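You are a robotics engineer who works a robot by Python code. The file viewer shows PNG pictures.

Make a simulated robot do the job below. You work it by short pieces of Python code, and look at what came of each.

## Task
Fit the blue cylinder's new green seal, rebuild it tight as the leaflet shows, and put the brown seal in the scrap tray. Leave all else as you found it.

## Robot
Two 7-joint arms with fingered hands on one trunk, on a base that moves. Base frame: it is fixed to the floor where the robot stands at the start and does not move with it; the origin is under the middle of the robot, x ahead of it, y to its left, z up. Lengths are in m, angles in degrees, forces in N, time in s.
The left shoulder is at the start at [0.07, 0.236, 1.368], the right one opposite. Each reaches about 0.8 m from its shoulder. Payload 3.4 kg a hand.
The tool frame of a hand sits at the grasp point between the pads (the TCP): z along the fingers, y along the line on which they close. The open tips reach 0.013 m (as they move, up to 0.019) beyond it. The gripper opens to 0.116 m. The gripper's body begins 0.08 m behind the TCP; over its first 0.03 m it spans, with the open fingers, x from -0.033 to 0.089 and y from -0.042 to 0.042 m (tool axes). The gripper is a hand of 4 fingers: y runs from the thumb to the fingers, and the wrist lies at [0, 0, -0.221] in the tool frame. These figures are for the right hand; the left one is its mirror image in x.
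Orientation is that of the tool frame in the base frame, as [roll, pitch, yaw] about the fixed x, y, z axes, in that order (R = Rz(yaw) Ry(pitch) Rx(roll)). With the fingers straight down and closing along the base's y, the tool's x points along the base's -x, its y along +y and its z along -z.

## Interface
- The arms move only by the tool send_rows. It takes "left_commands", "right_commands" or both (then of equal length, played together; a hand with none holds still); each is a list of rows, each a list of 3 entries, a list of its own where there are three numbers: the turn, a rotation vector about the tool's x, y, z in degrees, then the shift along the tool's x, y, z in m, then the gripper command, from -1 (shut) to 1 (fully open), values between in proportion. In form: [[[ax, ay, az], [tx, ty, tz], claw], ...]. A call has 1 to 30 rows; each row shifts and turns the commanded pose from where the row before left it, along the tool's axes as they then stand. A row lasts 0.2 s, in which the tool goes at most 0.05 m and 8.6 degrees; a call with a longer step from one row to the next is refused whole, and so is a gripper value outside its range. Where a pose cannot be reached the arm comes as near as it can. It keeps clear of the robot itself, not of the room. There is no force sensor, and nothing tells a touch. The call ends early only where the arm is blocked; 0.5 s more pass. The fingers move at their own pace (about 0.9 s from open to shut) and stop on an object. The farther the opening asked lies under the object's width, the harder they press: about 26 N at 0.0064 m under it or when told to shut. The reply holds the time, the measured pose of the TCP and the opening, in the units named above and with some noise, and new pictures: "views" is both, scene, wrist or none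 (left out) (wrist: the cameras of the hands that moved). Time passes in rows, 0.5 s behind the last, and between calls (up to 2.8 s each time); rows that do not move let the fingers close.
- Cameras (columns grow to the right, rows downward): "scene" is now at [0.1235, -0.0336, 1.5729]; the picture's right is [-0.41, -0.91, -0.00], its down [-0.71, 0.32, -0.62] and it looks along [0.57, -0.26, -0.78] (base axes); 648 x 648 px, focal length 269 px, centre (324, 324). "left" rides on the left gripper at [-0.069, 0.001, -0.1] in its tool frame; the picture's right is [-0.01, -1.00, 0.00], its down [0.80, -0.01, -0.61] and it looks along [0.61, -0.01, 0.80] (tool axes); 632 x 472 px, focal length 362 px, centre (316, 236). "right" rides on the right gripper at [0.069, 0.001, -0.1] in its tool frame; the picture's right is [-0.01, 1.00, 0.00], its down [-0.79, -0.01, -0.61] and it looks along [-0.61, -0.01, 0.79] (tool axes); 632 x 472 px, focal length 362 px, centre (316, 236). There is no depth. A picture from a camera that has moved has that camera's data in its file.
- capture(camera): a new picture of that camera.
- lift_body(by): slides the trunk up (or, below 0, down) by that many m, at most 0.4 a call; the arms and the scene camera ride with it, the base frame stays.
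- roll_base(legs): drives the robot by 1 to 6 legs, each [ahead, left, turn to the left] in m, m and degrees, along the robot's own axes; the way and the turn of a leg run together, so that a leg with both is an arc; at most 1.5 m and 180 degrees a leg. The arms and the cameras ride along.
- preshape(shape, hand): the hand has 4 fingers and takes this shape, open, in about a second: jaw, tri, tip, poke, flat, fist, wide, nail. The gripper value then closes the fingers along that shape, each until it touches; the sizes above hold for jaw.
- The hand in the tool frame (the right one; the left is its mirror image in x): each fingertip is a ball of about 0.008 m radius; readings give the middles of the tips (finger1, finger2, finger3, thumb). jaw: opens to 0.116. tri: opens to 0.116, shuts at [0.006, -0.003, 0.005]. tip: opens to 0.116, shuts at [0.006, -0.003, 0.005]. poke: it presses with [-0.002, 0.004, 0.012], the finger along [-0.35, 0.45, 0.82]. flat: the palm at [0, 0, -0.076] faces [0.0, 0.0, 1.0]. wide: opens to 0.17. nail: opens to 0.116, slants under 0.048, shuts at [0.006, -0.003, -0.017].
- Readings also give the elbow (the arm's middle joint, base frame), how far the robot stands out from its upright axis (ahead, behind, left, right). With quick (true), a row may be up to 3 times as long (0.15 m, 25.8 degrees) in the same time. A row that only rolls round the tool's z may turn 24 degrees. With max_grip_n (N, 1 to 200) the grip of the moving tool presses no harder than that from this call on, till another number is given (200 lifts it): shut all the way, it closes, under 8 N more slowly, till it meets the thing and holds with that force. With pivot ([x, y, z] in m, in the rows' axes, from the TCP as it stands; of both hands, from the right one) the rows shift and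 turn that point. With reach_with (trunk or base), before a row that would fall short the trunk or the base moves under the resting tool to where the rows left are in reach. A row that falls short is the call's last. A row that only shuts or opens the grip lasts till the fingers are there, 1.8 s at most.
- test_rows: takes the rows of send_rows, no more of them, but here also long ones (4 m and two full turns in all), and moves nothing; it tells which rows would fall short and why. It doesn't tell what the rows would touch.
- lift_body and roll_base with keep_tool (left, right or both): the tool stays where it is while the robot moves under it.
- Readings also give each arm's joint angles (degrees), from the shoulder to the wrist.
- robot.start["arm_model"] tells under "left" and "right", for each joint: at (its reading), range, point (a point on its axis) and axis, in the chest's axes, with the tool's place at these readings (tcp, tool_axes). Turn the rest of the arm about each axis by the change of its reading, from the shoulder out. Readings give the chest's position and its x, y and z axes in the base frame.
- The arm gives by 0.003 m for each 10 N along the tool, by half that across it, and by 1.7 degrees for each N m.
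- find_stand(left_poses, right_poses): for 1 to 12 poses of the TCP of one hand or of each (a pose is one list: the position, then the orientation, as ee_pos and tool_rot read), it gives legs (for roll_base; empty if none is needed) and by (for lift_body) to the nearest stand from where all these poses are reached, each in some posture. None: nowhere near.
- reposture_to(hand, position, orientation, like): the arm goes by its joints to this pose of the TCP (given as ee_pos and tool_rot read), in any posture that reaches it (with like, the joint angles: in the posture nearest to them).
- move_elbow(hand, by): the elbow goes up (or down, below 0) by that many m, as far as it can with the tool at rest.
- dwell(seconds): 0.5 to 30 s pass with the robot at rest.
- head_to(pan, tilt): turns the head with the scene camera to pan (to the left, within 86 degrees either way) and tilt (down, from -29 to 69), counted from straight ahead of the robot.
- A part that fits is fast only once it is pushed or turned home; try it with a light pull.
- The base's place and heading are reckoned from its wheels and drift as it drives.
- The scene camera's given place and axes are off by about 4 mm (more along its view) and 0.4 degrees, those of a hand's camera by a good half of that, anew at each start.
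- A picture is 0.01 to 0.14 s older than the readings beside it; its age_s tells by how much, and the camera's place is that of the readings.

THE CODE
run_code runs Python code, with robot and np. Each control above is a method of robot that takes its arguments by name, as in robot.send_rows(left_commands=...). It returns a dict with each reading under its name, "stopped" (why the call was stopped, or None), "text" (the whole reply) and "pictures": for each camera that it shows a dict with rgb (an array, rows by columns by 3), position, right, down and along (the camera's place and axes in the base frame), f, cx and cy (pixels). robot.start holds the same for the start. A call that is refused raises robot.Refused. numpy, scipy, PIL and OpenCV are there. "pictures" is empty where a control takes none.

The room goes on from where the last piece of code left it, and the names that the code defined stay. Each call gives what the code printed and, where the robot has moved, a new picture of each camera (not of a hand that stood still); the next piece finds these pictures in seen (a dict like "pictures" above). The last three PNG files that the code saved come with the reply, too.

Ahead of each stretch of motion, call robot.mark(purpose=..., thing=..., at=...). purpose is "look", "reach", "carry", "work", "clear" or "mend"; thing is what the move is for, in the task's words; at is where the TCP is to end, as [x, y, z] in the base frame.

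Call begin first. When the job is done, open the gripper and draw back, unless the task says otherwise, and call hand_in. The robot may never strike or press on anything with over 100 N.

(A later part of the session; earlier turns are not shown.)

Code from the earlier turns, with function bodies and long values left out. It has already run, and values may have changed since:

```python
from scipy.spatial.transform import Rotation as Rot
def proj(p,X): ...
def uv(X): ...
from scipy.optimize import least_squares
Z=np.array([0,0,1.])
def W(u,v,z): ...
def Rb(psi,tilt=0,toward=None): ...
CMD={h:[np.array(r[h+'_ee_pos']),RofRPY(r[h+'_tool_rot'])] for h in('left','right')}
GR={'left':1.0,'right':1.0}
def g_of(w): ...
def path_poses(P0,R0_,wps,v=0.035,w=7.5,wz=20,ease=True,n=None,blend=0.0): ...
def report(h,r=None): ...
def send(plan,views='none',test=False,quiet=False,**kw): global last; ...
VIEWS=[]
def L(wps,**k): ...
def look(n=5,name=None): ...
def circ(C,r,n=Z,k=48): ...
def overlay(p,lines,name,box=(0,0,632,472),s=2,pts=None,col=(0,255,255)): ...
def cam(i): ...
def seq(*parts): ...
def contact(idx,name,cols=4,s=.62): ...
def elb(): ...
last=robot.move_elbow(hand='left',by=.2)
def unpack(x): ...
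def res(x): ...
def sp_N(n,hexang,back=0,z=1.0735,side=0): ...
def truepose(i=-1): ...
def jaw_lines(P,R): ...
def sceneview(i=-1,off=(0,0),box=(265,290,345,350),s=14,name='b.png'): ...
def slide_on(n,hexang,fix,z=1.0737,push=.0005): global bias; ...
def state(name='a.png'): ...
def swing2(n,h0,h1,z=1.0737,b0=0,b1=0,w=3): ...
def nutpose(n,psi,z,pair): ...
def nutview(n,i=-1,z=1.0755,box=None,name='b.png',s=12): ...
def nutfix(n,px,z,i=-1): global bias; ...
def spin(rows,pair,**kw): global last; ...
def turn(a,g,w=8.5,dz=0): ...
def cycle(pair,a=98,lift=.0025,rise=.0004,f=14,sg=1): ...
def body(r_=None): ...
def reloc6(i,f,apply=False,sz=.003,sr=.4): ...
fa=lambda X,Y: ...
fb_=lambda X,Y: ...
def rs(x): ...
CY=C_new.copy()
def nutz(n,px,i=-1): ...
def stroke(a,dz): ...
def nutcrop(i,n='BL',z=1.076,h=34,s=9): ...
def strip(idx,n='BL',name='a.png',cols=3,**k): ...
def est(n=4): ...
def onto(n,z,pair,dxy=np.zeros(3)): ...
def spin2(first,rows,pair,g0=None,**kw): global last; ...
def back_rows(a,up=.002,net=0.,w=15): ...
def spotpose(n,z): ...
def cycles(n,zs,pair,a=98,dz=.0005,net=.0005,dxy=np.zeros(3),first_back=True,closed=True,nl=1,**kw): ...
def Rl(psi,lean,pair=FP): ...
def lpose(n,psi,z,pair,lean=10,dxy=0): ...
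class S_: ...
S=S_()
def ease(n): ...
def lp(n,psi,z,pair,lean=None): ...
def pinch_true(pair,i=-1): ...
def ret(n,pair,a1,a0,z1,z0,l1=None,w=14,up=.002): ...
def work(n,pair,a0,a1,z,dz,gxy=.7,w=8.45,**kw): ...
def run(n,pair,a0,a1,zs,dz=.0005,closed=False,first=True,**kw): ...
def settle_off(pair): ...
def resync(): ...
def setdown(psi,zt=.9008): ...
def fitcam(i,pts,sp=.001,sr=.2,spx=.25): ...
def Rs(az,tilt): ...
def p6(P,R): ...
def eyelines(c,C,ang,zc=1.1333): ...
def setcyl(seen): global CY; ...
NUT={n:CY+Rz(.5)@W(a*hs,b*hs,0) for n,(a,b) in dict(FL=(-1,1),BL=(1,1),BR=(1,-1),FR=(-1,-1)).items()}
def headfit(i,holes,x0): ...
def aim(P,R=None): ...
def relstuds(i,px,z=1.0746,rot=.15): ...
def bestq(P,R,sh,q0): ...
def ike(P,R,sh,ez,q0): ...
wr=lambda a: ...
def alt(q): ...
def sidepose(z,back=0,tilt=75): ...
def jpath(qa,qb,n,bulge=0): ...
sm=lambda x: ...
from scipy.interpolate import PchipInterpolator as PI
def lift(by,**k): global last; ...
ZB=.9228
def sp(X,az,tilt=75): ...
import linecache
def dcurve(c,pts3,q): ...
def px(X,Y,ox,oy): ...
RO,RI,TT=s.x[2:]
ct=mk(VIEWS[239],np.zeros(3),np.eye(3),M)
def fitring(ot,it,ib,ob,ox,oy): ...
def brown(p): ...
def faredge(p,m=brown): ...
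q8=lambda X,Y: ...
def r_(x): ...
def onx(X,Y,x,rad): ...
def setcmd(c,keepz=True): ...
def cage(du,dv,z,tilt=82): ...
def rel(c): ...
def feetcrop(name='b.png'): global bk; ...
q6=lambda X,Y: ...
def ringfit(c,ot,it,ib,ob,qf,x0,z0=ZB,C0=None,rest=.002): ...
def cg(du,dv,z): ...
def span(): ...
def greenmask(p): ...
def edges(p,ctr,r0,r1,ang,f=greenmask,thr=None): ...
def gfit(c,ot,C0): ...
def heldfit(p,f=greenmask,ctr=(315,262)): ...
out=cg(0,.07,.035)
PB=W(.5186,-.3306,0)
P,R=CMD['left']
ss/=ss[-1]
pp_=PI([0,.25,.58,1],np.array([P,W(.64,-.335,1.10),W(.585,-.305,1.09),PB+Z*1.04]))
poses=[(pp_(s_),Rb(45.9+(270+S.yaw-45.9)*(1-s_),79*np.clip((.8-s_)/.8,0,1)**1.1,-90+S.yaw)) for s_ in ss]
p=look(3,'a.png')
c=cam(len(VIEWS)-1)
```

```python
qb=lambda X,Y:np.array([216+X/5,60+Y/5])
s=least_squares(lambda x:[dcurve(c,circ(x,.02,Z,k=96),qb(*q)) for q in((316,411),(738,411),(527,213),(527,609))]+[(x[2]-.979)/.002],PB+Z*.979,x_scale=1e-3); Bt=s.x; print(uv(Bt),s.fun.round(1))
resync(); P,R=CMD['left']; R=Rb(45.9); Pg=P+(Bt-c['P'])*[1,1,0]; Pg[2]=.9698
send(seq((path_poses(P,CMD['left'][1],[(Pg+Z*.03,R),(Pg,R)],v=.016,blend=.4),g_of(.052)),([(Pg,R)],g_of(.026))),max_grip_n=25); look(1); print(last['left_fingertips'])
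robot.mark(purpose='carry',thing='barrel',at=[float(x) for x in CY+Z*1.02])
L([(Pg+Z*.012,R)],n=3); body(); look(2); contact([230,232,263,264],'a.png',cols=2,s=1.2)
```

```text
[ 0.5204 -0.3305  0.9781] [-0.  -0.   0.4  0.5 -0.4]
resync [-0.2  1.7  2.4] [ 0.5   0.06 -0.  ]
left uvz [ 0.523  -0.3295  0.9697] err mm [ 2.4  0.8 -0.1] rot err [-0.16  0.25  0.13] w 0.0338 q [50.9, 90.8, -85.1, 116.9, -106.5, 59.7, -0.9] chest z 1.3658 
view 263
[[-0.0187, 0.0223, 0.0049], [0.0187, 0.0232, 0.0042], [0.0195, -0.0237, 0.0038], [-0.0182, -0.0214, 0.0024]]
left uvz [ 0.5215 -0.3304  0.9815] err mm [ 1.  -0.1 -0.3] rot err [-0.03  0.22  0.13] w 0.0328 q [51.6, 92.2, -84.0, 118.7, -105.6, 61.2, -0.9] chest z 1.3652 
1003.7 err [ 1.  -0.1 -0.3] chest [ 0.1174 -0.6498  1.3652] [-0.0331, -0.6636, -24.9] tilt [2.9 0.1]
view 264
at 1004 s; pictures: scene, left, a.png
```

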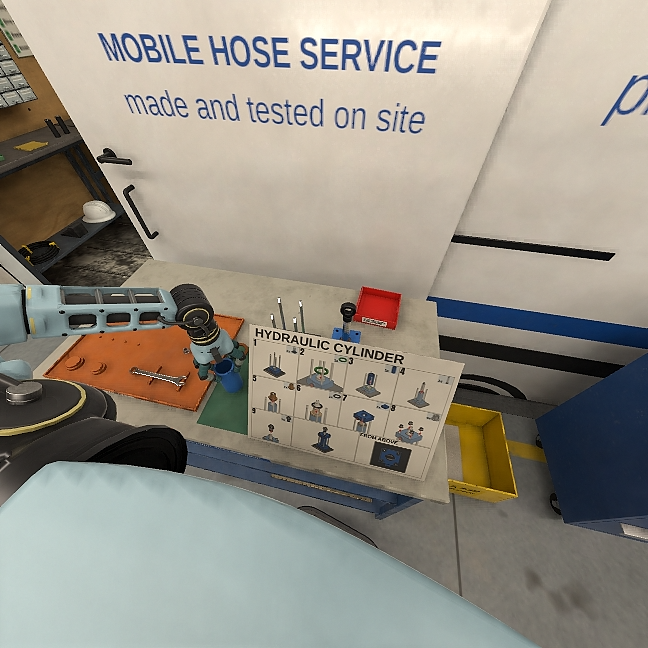

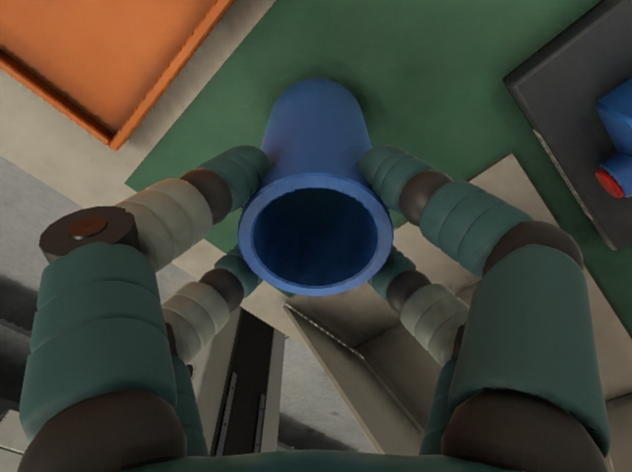

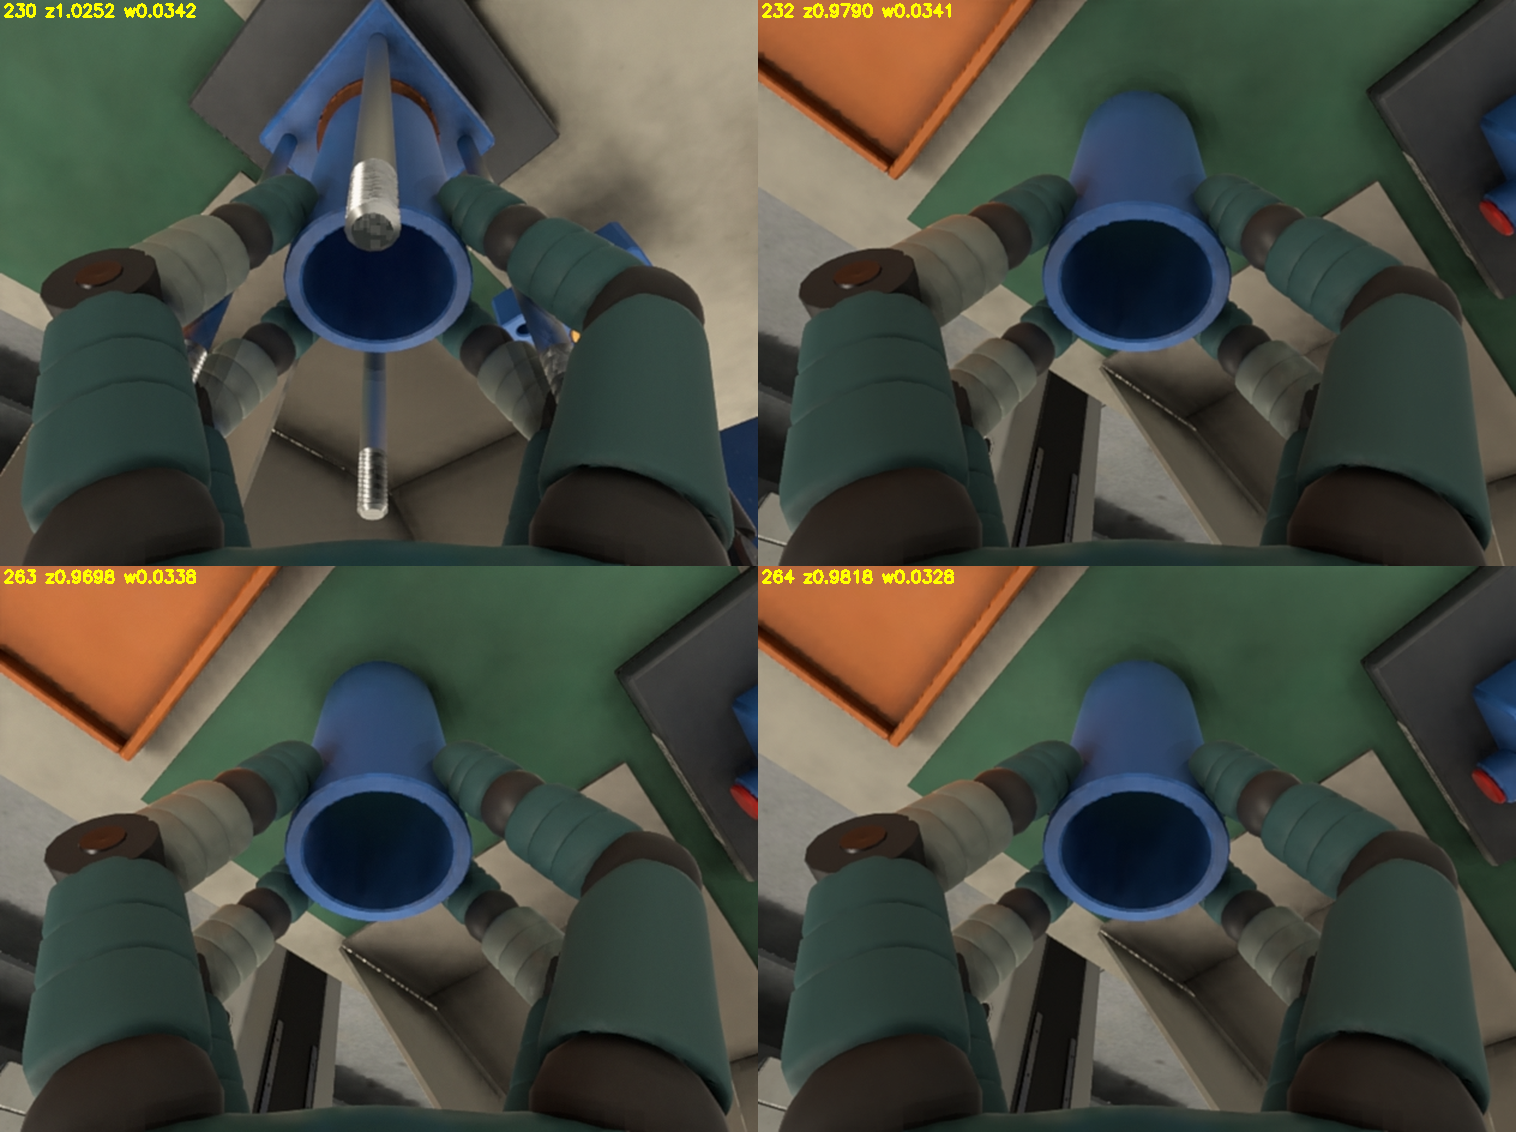

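```python
P,R=CMD['left']; top=CY+Z*1.186
way=path_poses(P,R,[(P+Z*.10,R),(W(.61,-.345,1.183),R),(top,R)],v=.03,blend=1)
send(seq((way,GR['left']))); p=look(2,'a.png'); body(); p['load']=20; c=cam(len(VIEWS)-1)
overlay(p,[proj(c,circ(NUT[n]+Z*1.0746,.003)) for n in NUT],'b.png',(216,0,416,200),6); print(uv(truepose()[0]-CY))
```

```text
left uvz [ 0.6724 -0.4584  1.1845] err mm [ 0.8 -2.3 -1.5] rot err [0.03 0.14 0.13] w 0.0327 q [79.4, 57.6, -68.4, 93.6, -95.0, 102.8, 2.9] chest z 1.3637 
view 265
1008.0 err [ 0.8 -2.3 -1.5] chest [ 0.1187 -0.652   1.3637] [-0.0331, -0.6636, -24.9] tilt [ 3.5 -0.7]
[ 0.0002 -0.0018  1.1847]
at 1008 s; pictures: scene, left, a.png, b.png
```

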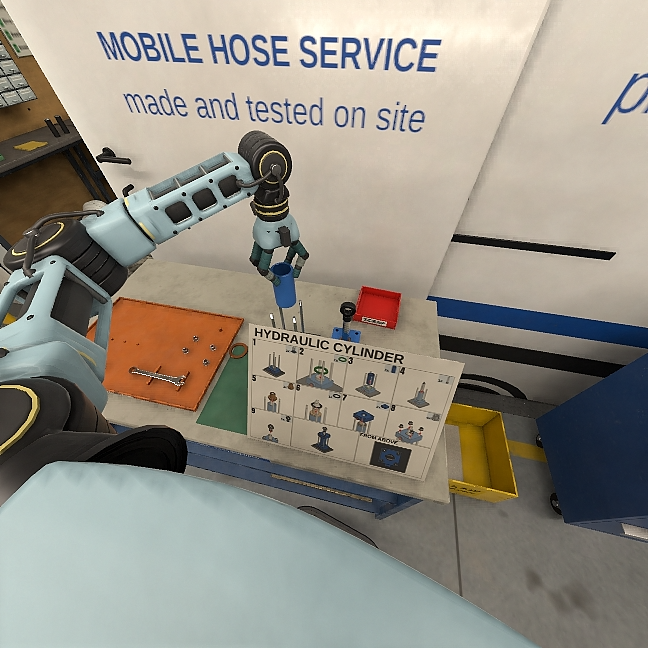

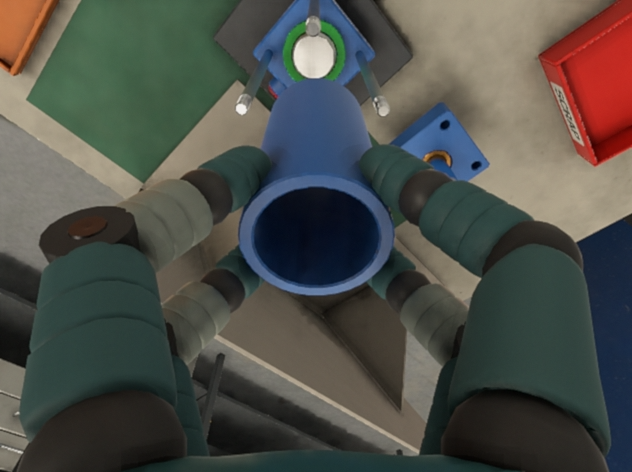

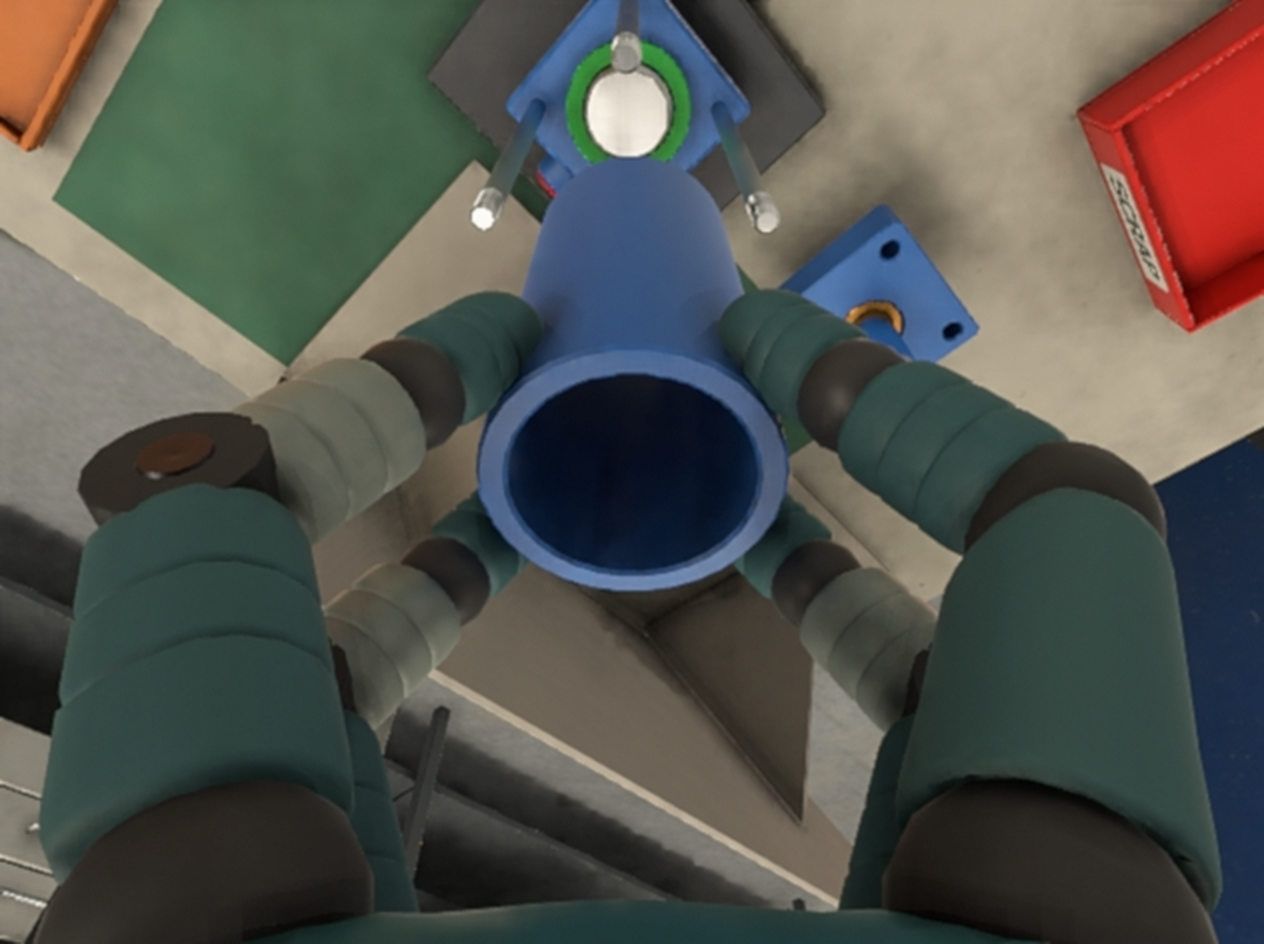

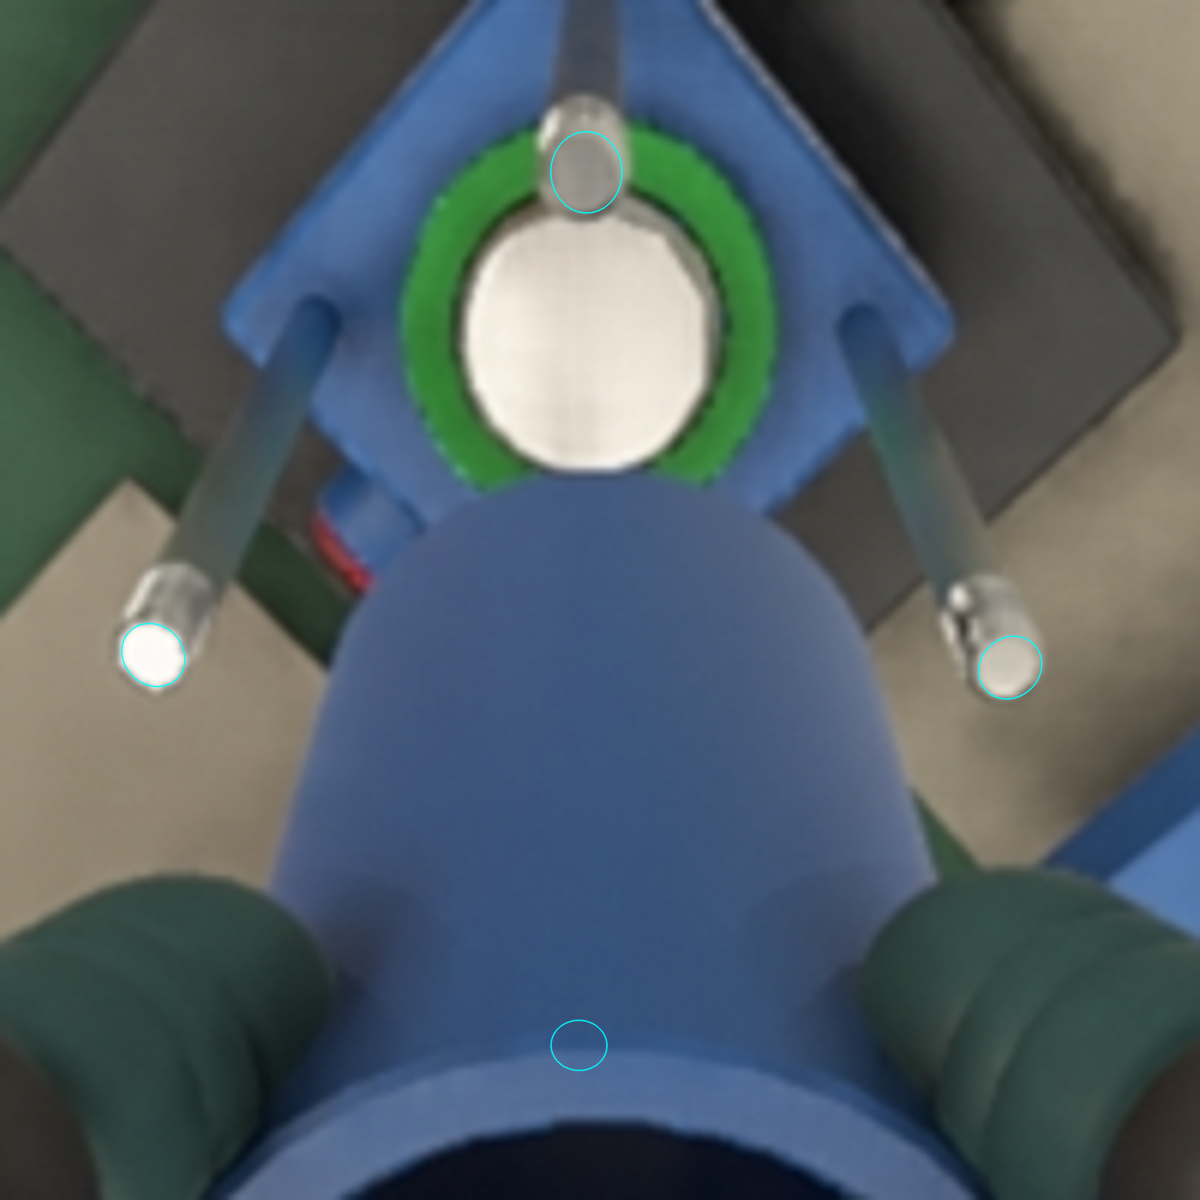

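```python
q6b=lambda X,Y:np.array([216+X/6,Y/6])
def barrelfit(topin,bot):
    def r_(x):
        a=np.array([x[3],x[4],1.]); a/=np.linalg.norm(a); B=x[:3]+a*.1
        return [dcurve(ct,circ(x[:3],.02,a,k=96),np.array(q)) for q in topin]+[dcurve(ct,circ(B,.0245,a,k=96),np.array(q)) for q in bot]
    s=least_squares(r_,[0,0,-.009,0,0],x_scale=[1e-3]*3+[.01]*2); x=s.x; B=x[:3]+np.array([x[3],x[4],1])*.1
    print('top',(x[:3]*1000).round(1),'bottom',(B*1000).round(1),s.fun.round(1)); return x[:3],B
Tt,Bb=barrelfit([(254,234),(378.5,235),(316.3,186.7),(316.3,284.7)],[q6b(*q) for q in((600,474),(440,516),(770,514),(360,605),(845,600))])
P,R=CMD['left']; T=aim(CY+Z*1.045-R@Bb*[1,1,0])
L([(T[0]+Z*.12,R),T],v=.02,blend=.4); p=look(3,'a.png'); body(); p['load']=20; c=cam(len(VIEWS)-1)
overlay(p,[proj(c,circ(NUT[n]+Z*1.0746,.003)) for n in NUT],'b.png',(216,0,416,200),6); print(uv(truepose()[0]-CY))
```

```text
top [ 1.6 -0.6 -7.3] bottom [ 0.9 -0.8 92.7] [-0.1 -0.1  0.  -0.  -1.5  0.4  0.7  0.7  0.4]
left uvz [ 0.6706 -0.4511  1.0465] err mm [-0.9  2.   0.2] rot err [-0.03  0.22  0.03] w 0.0321 q [65.4, 57.7, -73.9, 91.4, -103.0, 85.3, 0.9] chest z 1.3637 
view 266
1010.5 err [-0.9  2.   0.2] chest [ 0.1187 -0.6522  1.3637] [-0.0331, -0.6636, -24.9] tilt [ 3.5 -0.8]
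[-0.0011  0.0051  1.0468]
at 1010 s; pictures: scene, left, a.png, b.png
```

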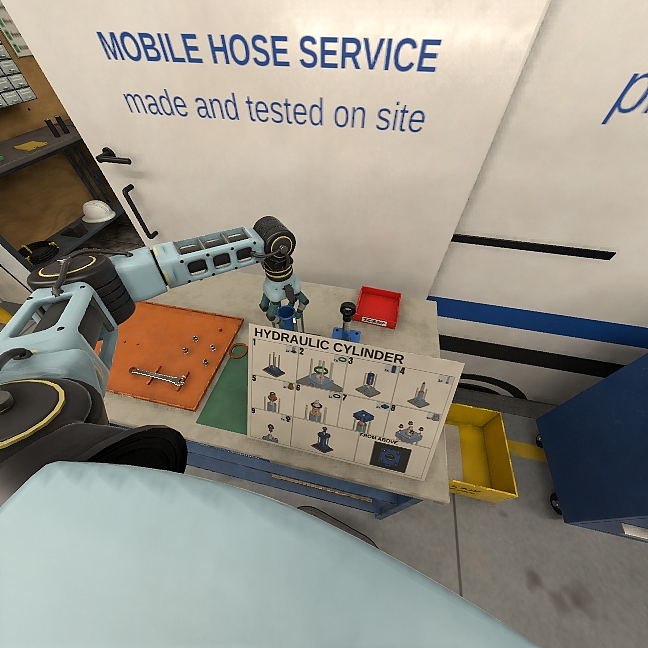

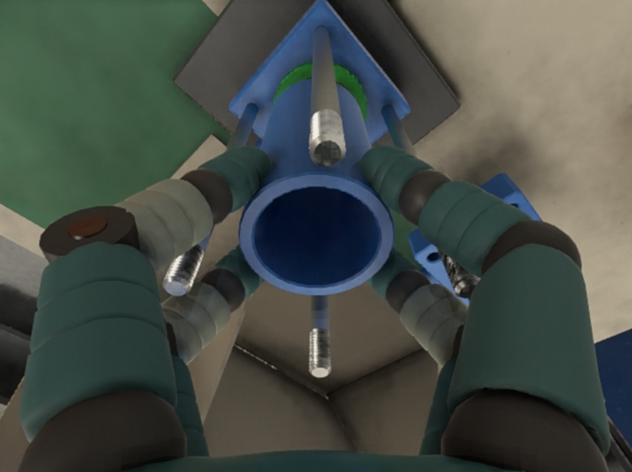

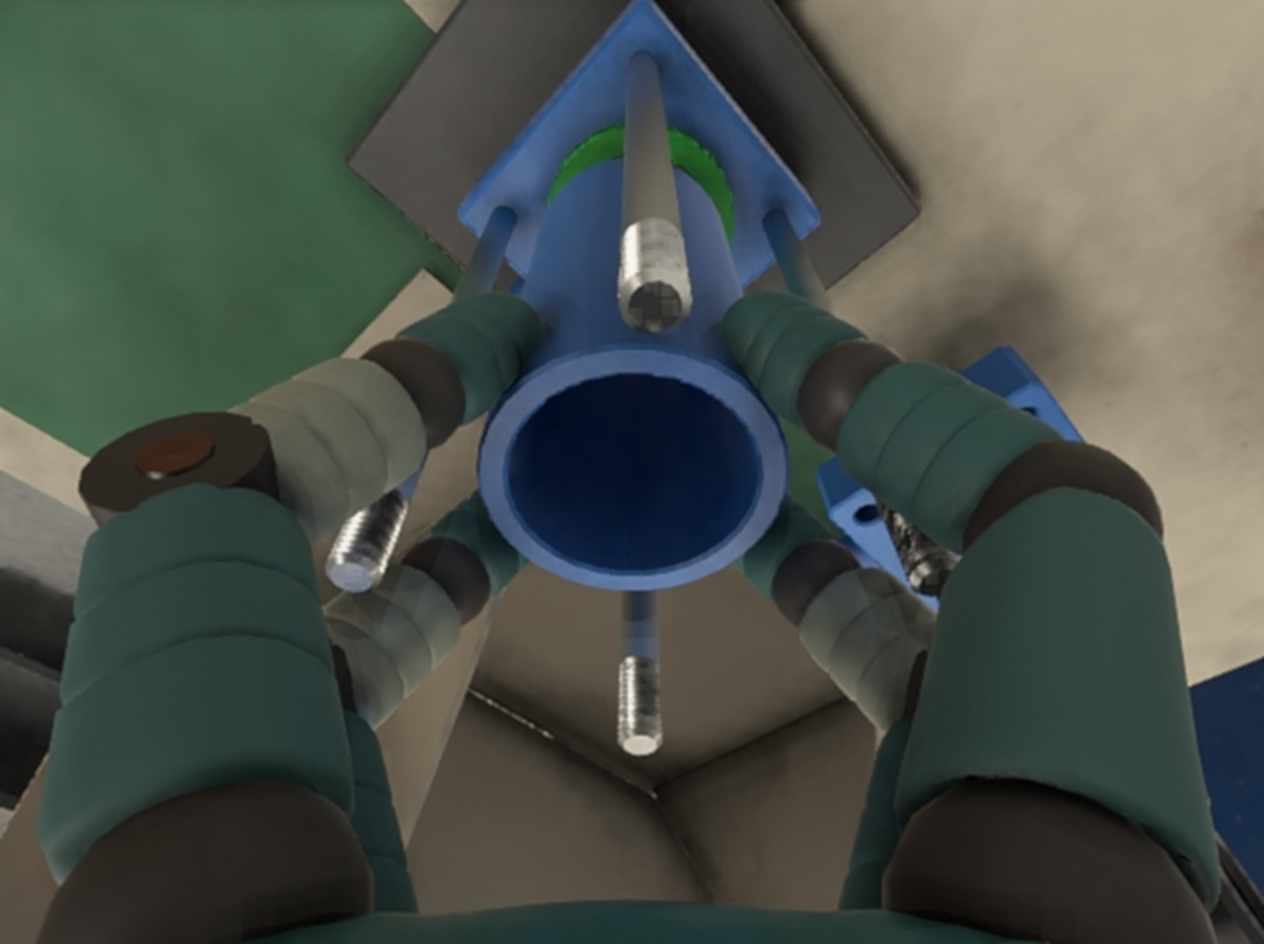

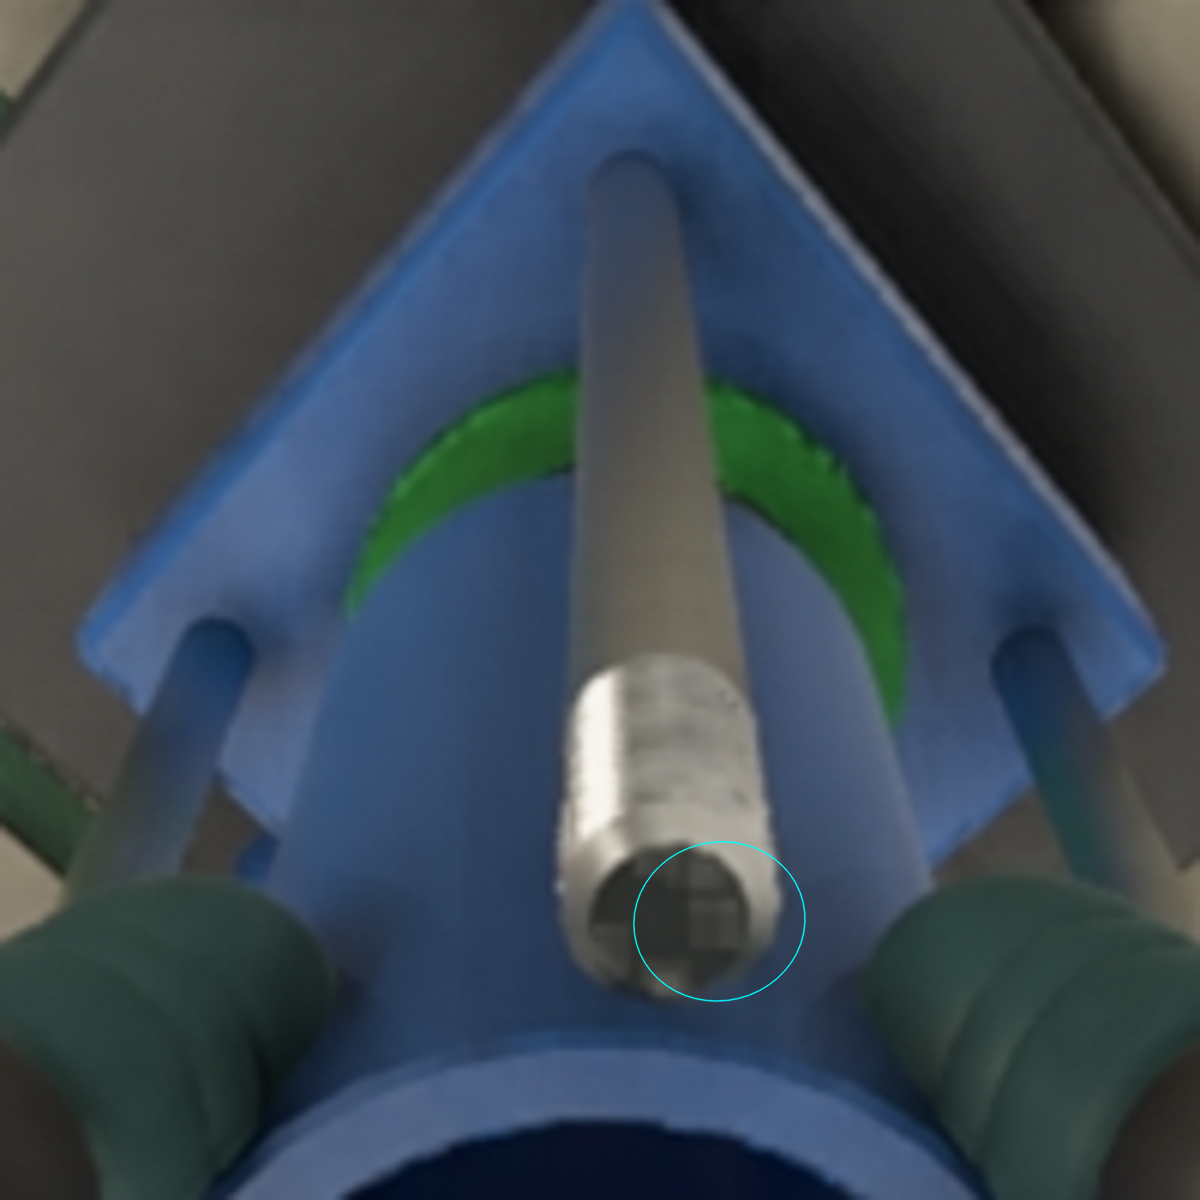

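```python
pts=[(NUT[n]+Z*1.0746,q) for n,q in dict(BL=(327.7,153.3),FL=(175,288.3),FR=(320.3,372)).items()]+[(NUT[n]+Z*ZB,q6b(*q)) for n,q in dict(BL=(632,198),FL=(216,657),BR=(1027,664)).items()]
c=fitcam(266,pts,sp=.003,sr=.25,spx=.5); Bw=c['P']+c['R']@Bb; Tw=c['P']+c['R']@Tt; print('bottom',(uv(Bw-CY-Z*ZB)*1000).round(1),'top',(uv(Tw-CY-Z*ZB)*1000).round(1))
P,R=CMD['left']; d=(CY-Bw)*[1,1,0]; dz=ZB+.0053-Bw[2]; print(dz)
send(seq(([(P+d*.7-Z*.002,R),(P+d-Z*.005,R),(P+d+Z*(dz+.013),R),(P+d+Z*(dz+.009),R)],GR['left']))); p=look(3,'a.png'); body(); overlay(p,[],'b.png',(216,0,416,200),6)
```

```text
266 shift [ 1.2 -1.4 -0. ] [-0.01 -0.04  0.04] res [-0.5 -0.6  1.3  0.2 -0.7  1.4 -0.4  1.   1.2 -1.8 -0.9 -0.5]
bottom [-0.1  2.5 31.2] top [ -0.5   2.2 131.2]
-0.025891882695482926
left uvz [ 0.6726 -0.4559  1.0285] err mm [ 0.9 -0.3 -0.9] rot err [0.11 0.19 0.03] w 0.0321 q [64.1, 56.2, -74.7, 89.5, -104.1, 83.4, 0.7] chest z 1.3637 
view 267
1011.9 err [ 0.9 -0.3 -0.9] chest [ 0.1187 -0.6522  1.3637] [-0.0331, -0.6636, -24.9] tilt [ 3.5 -0.8]
at 1012 s; pictures: scene, left, a.png, b.png
```

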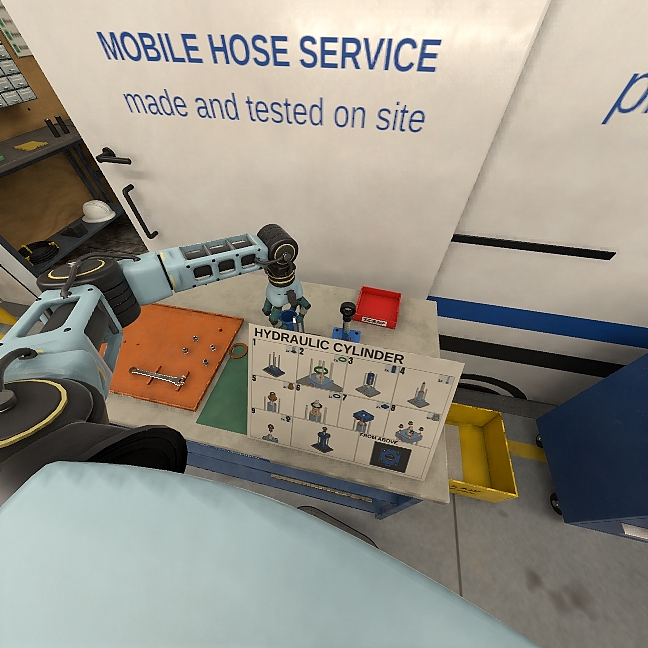

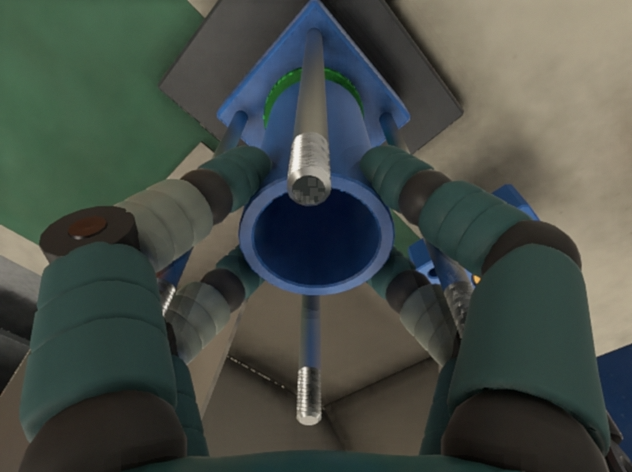

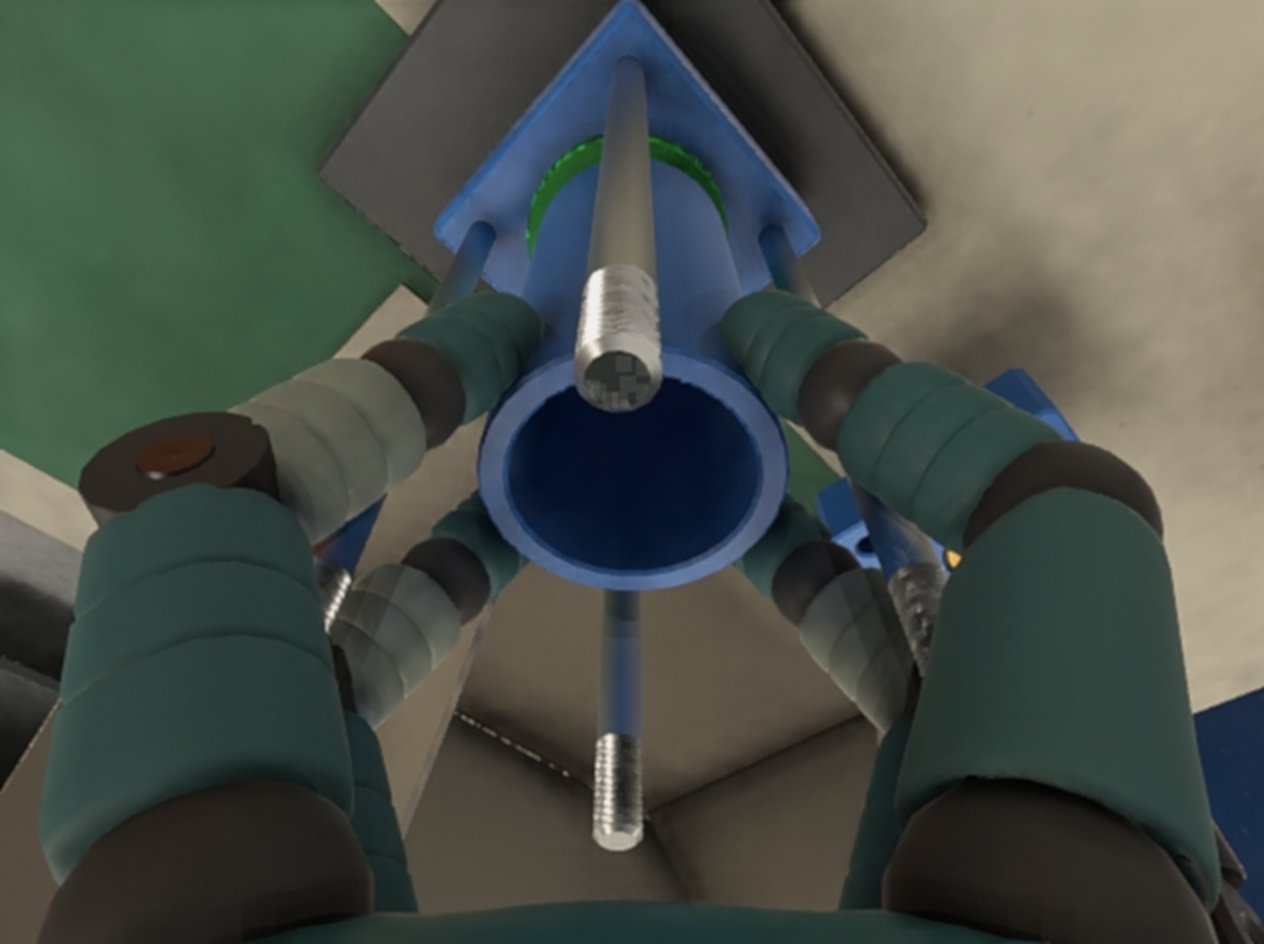

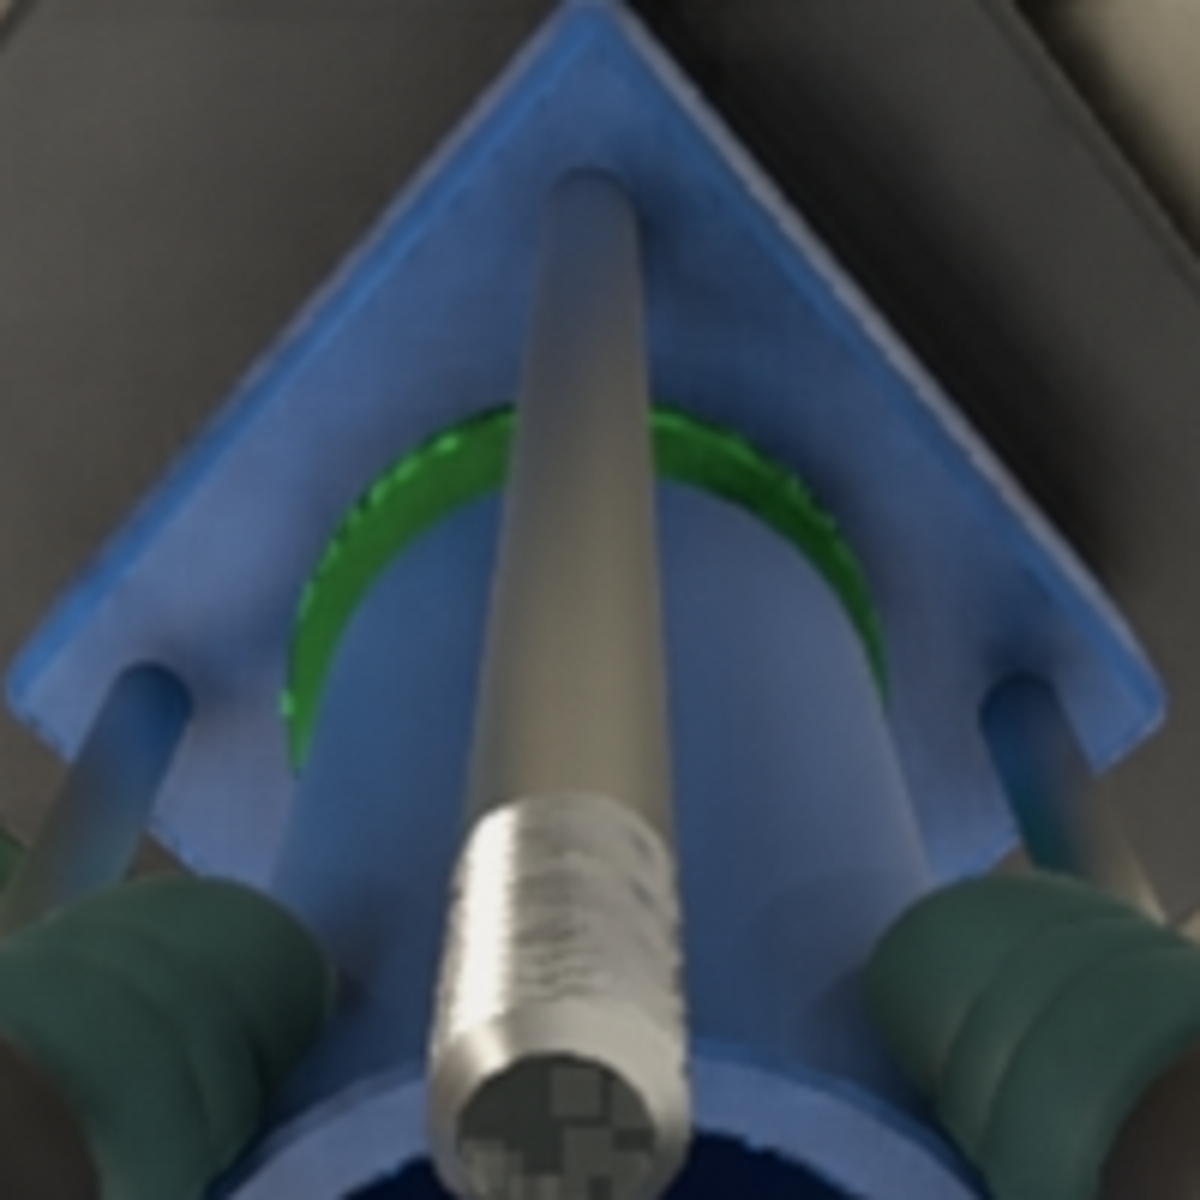

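```python
pts=[(NUT[n]+Z*1.0746,q) for n,q in dict(BL=q6b(555,1130),FR=(309,420)).items()]+[(NUT[n]+Z*ZB,q6b(*q)) for n,q in dict(BL=(590,218),FL=(150,702),BR=(1020,713)).items()]
c=fitcam(267,pts,sp=.003,sr=.25,spx=.5); Bw=c['P']+c['R']@Bb; Tw=c['P']+c['R']@Tt; print('bottom',(uv(Bw-CY-Z*ZB)*1000).round(1),'top',(uv(Tw-CY-Z*ZB)*1000).round(1))
P,R=CMD['left']; d=(CY-Bw)*[1,1,0]*.65; dz=ZB+.0053-Bw[2]; print(dz)
send(seq(([(P+d,R),(P+d+Z*dz*.3,R),(P+d+Z*dz*.6,R),(P+d+Z*dz*.85,R),(P+d+Z*dz,R)],GR['left']))); body()
L([(P+d+Z*(dz-.003),R)],n=1); body(); p=look(3); overlay(p,[],'b.png',(216,0,416,300),4)
```

```text
267 shift [ 0.5 -0.6  0.6] [ 0.02 -0.11 -0.15] res [ 0.2 -0.  -0.4  0.6 -0.2  0.7  1.9 -0.8 -1.7 -1. ]
bottom [ 1.8 -0.7 14.3] top [  1.2  -1.2 114.3]
-0.008969799738353657
left uvz [ 0.6709 -0.456   1.0215] err mm [ 0.4 -0.8  1.1] rot err [0.11 0.19 0.03] w 0.0321 q [63.3, 56.1, -75.0, 89.5, -104.6, 82.4, 0.9] chest z 1.3637 
1013.6 err [ 0.4 -0.8  1.1] chest [ 0.1188 -0.652   1.3637] [-0.0331, -0.6636, -24.9] tilt [ 3.5 -0.7]
left uvz [ 0.6702 -0.4554  1.0193] err mm [-0.3 -0.3  1.9] rot err [-0.05  0.08  0.13] w 0.0321 q [63.1, 56.1, -75.0, 89.3, -104.7, 82.1, 0.8] chest z 1.3638 
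1014.4 err [-0.3 -0.3  1.9] chest [ 0.1174 -0.6514  1.3638] [-0.0331, -0.6636, -24.9] tilt [ 3.  -0.7]
view 268
at 1014 s; pictures: scene, left, b.png
```

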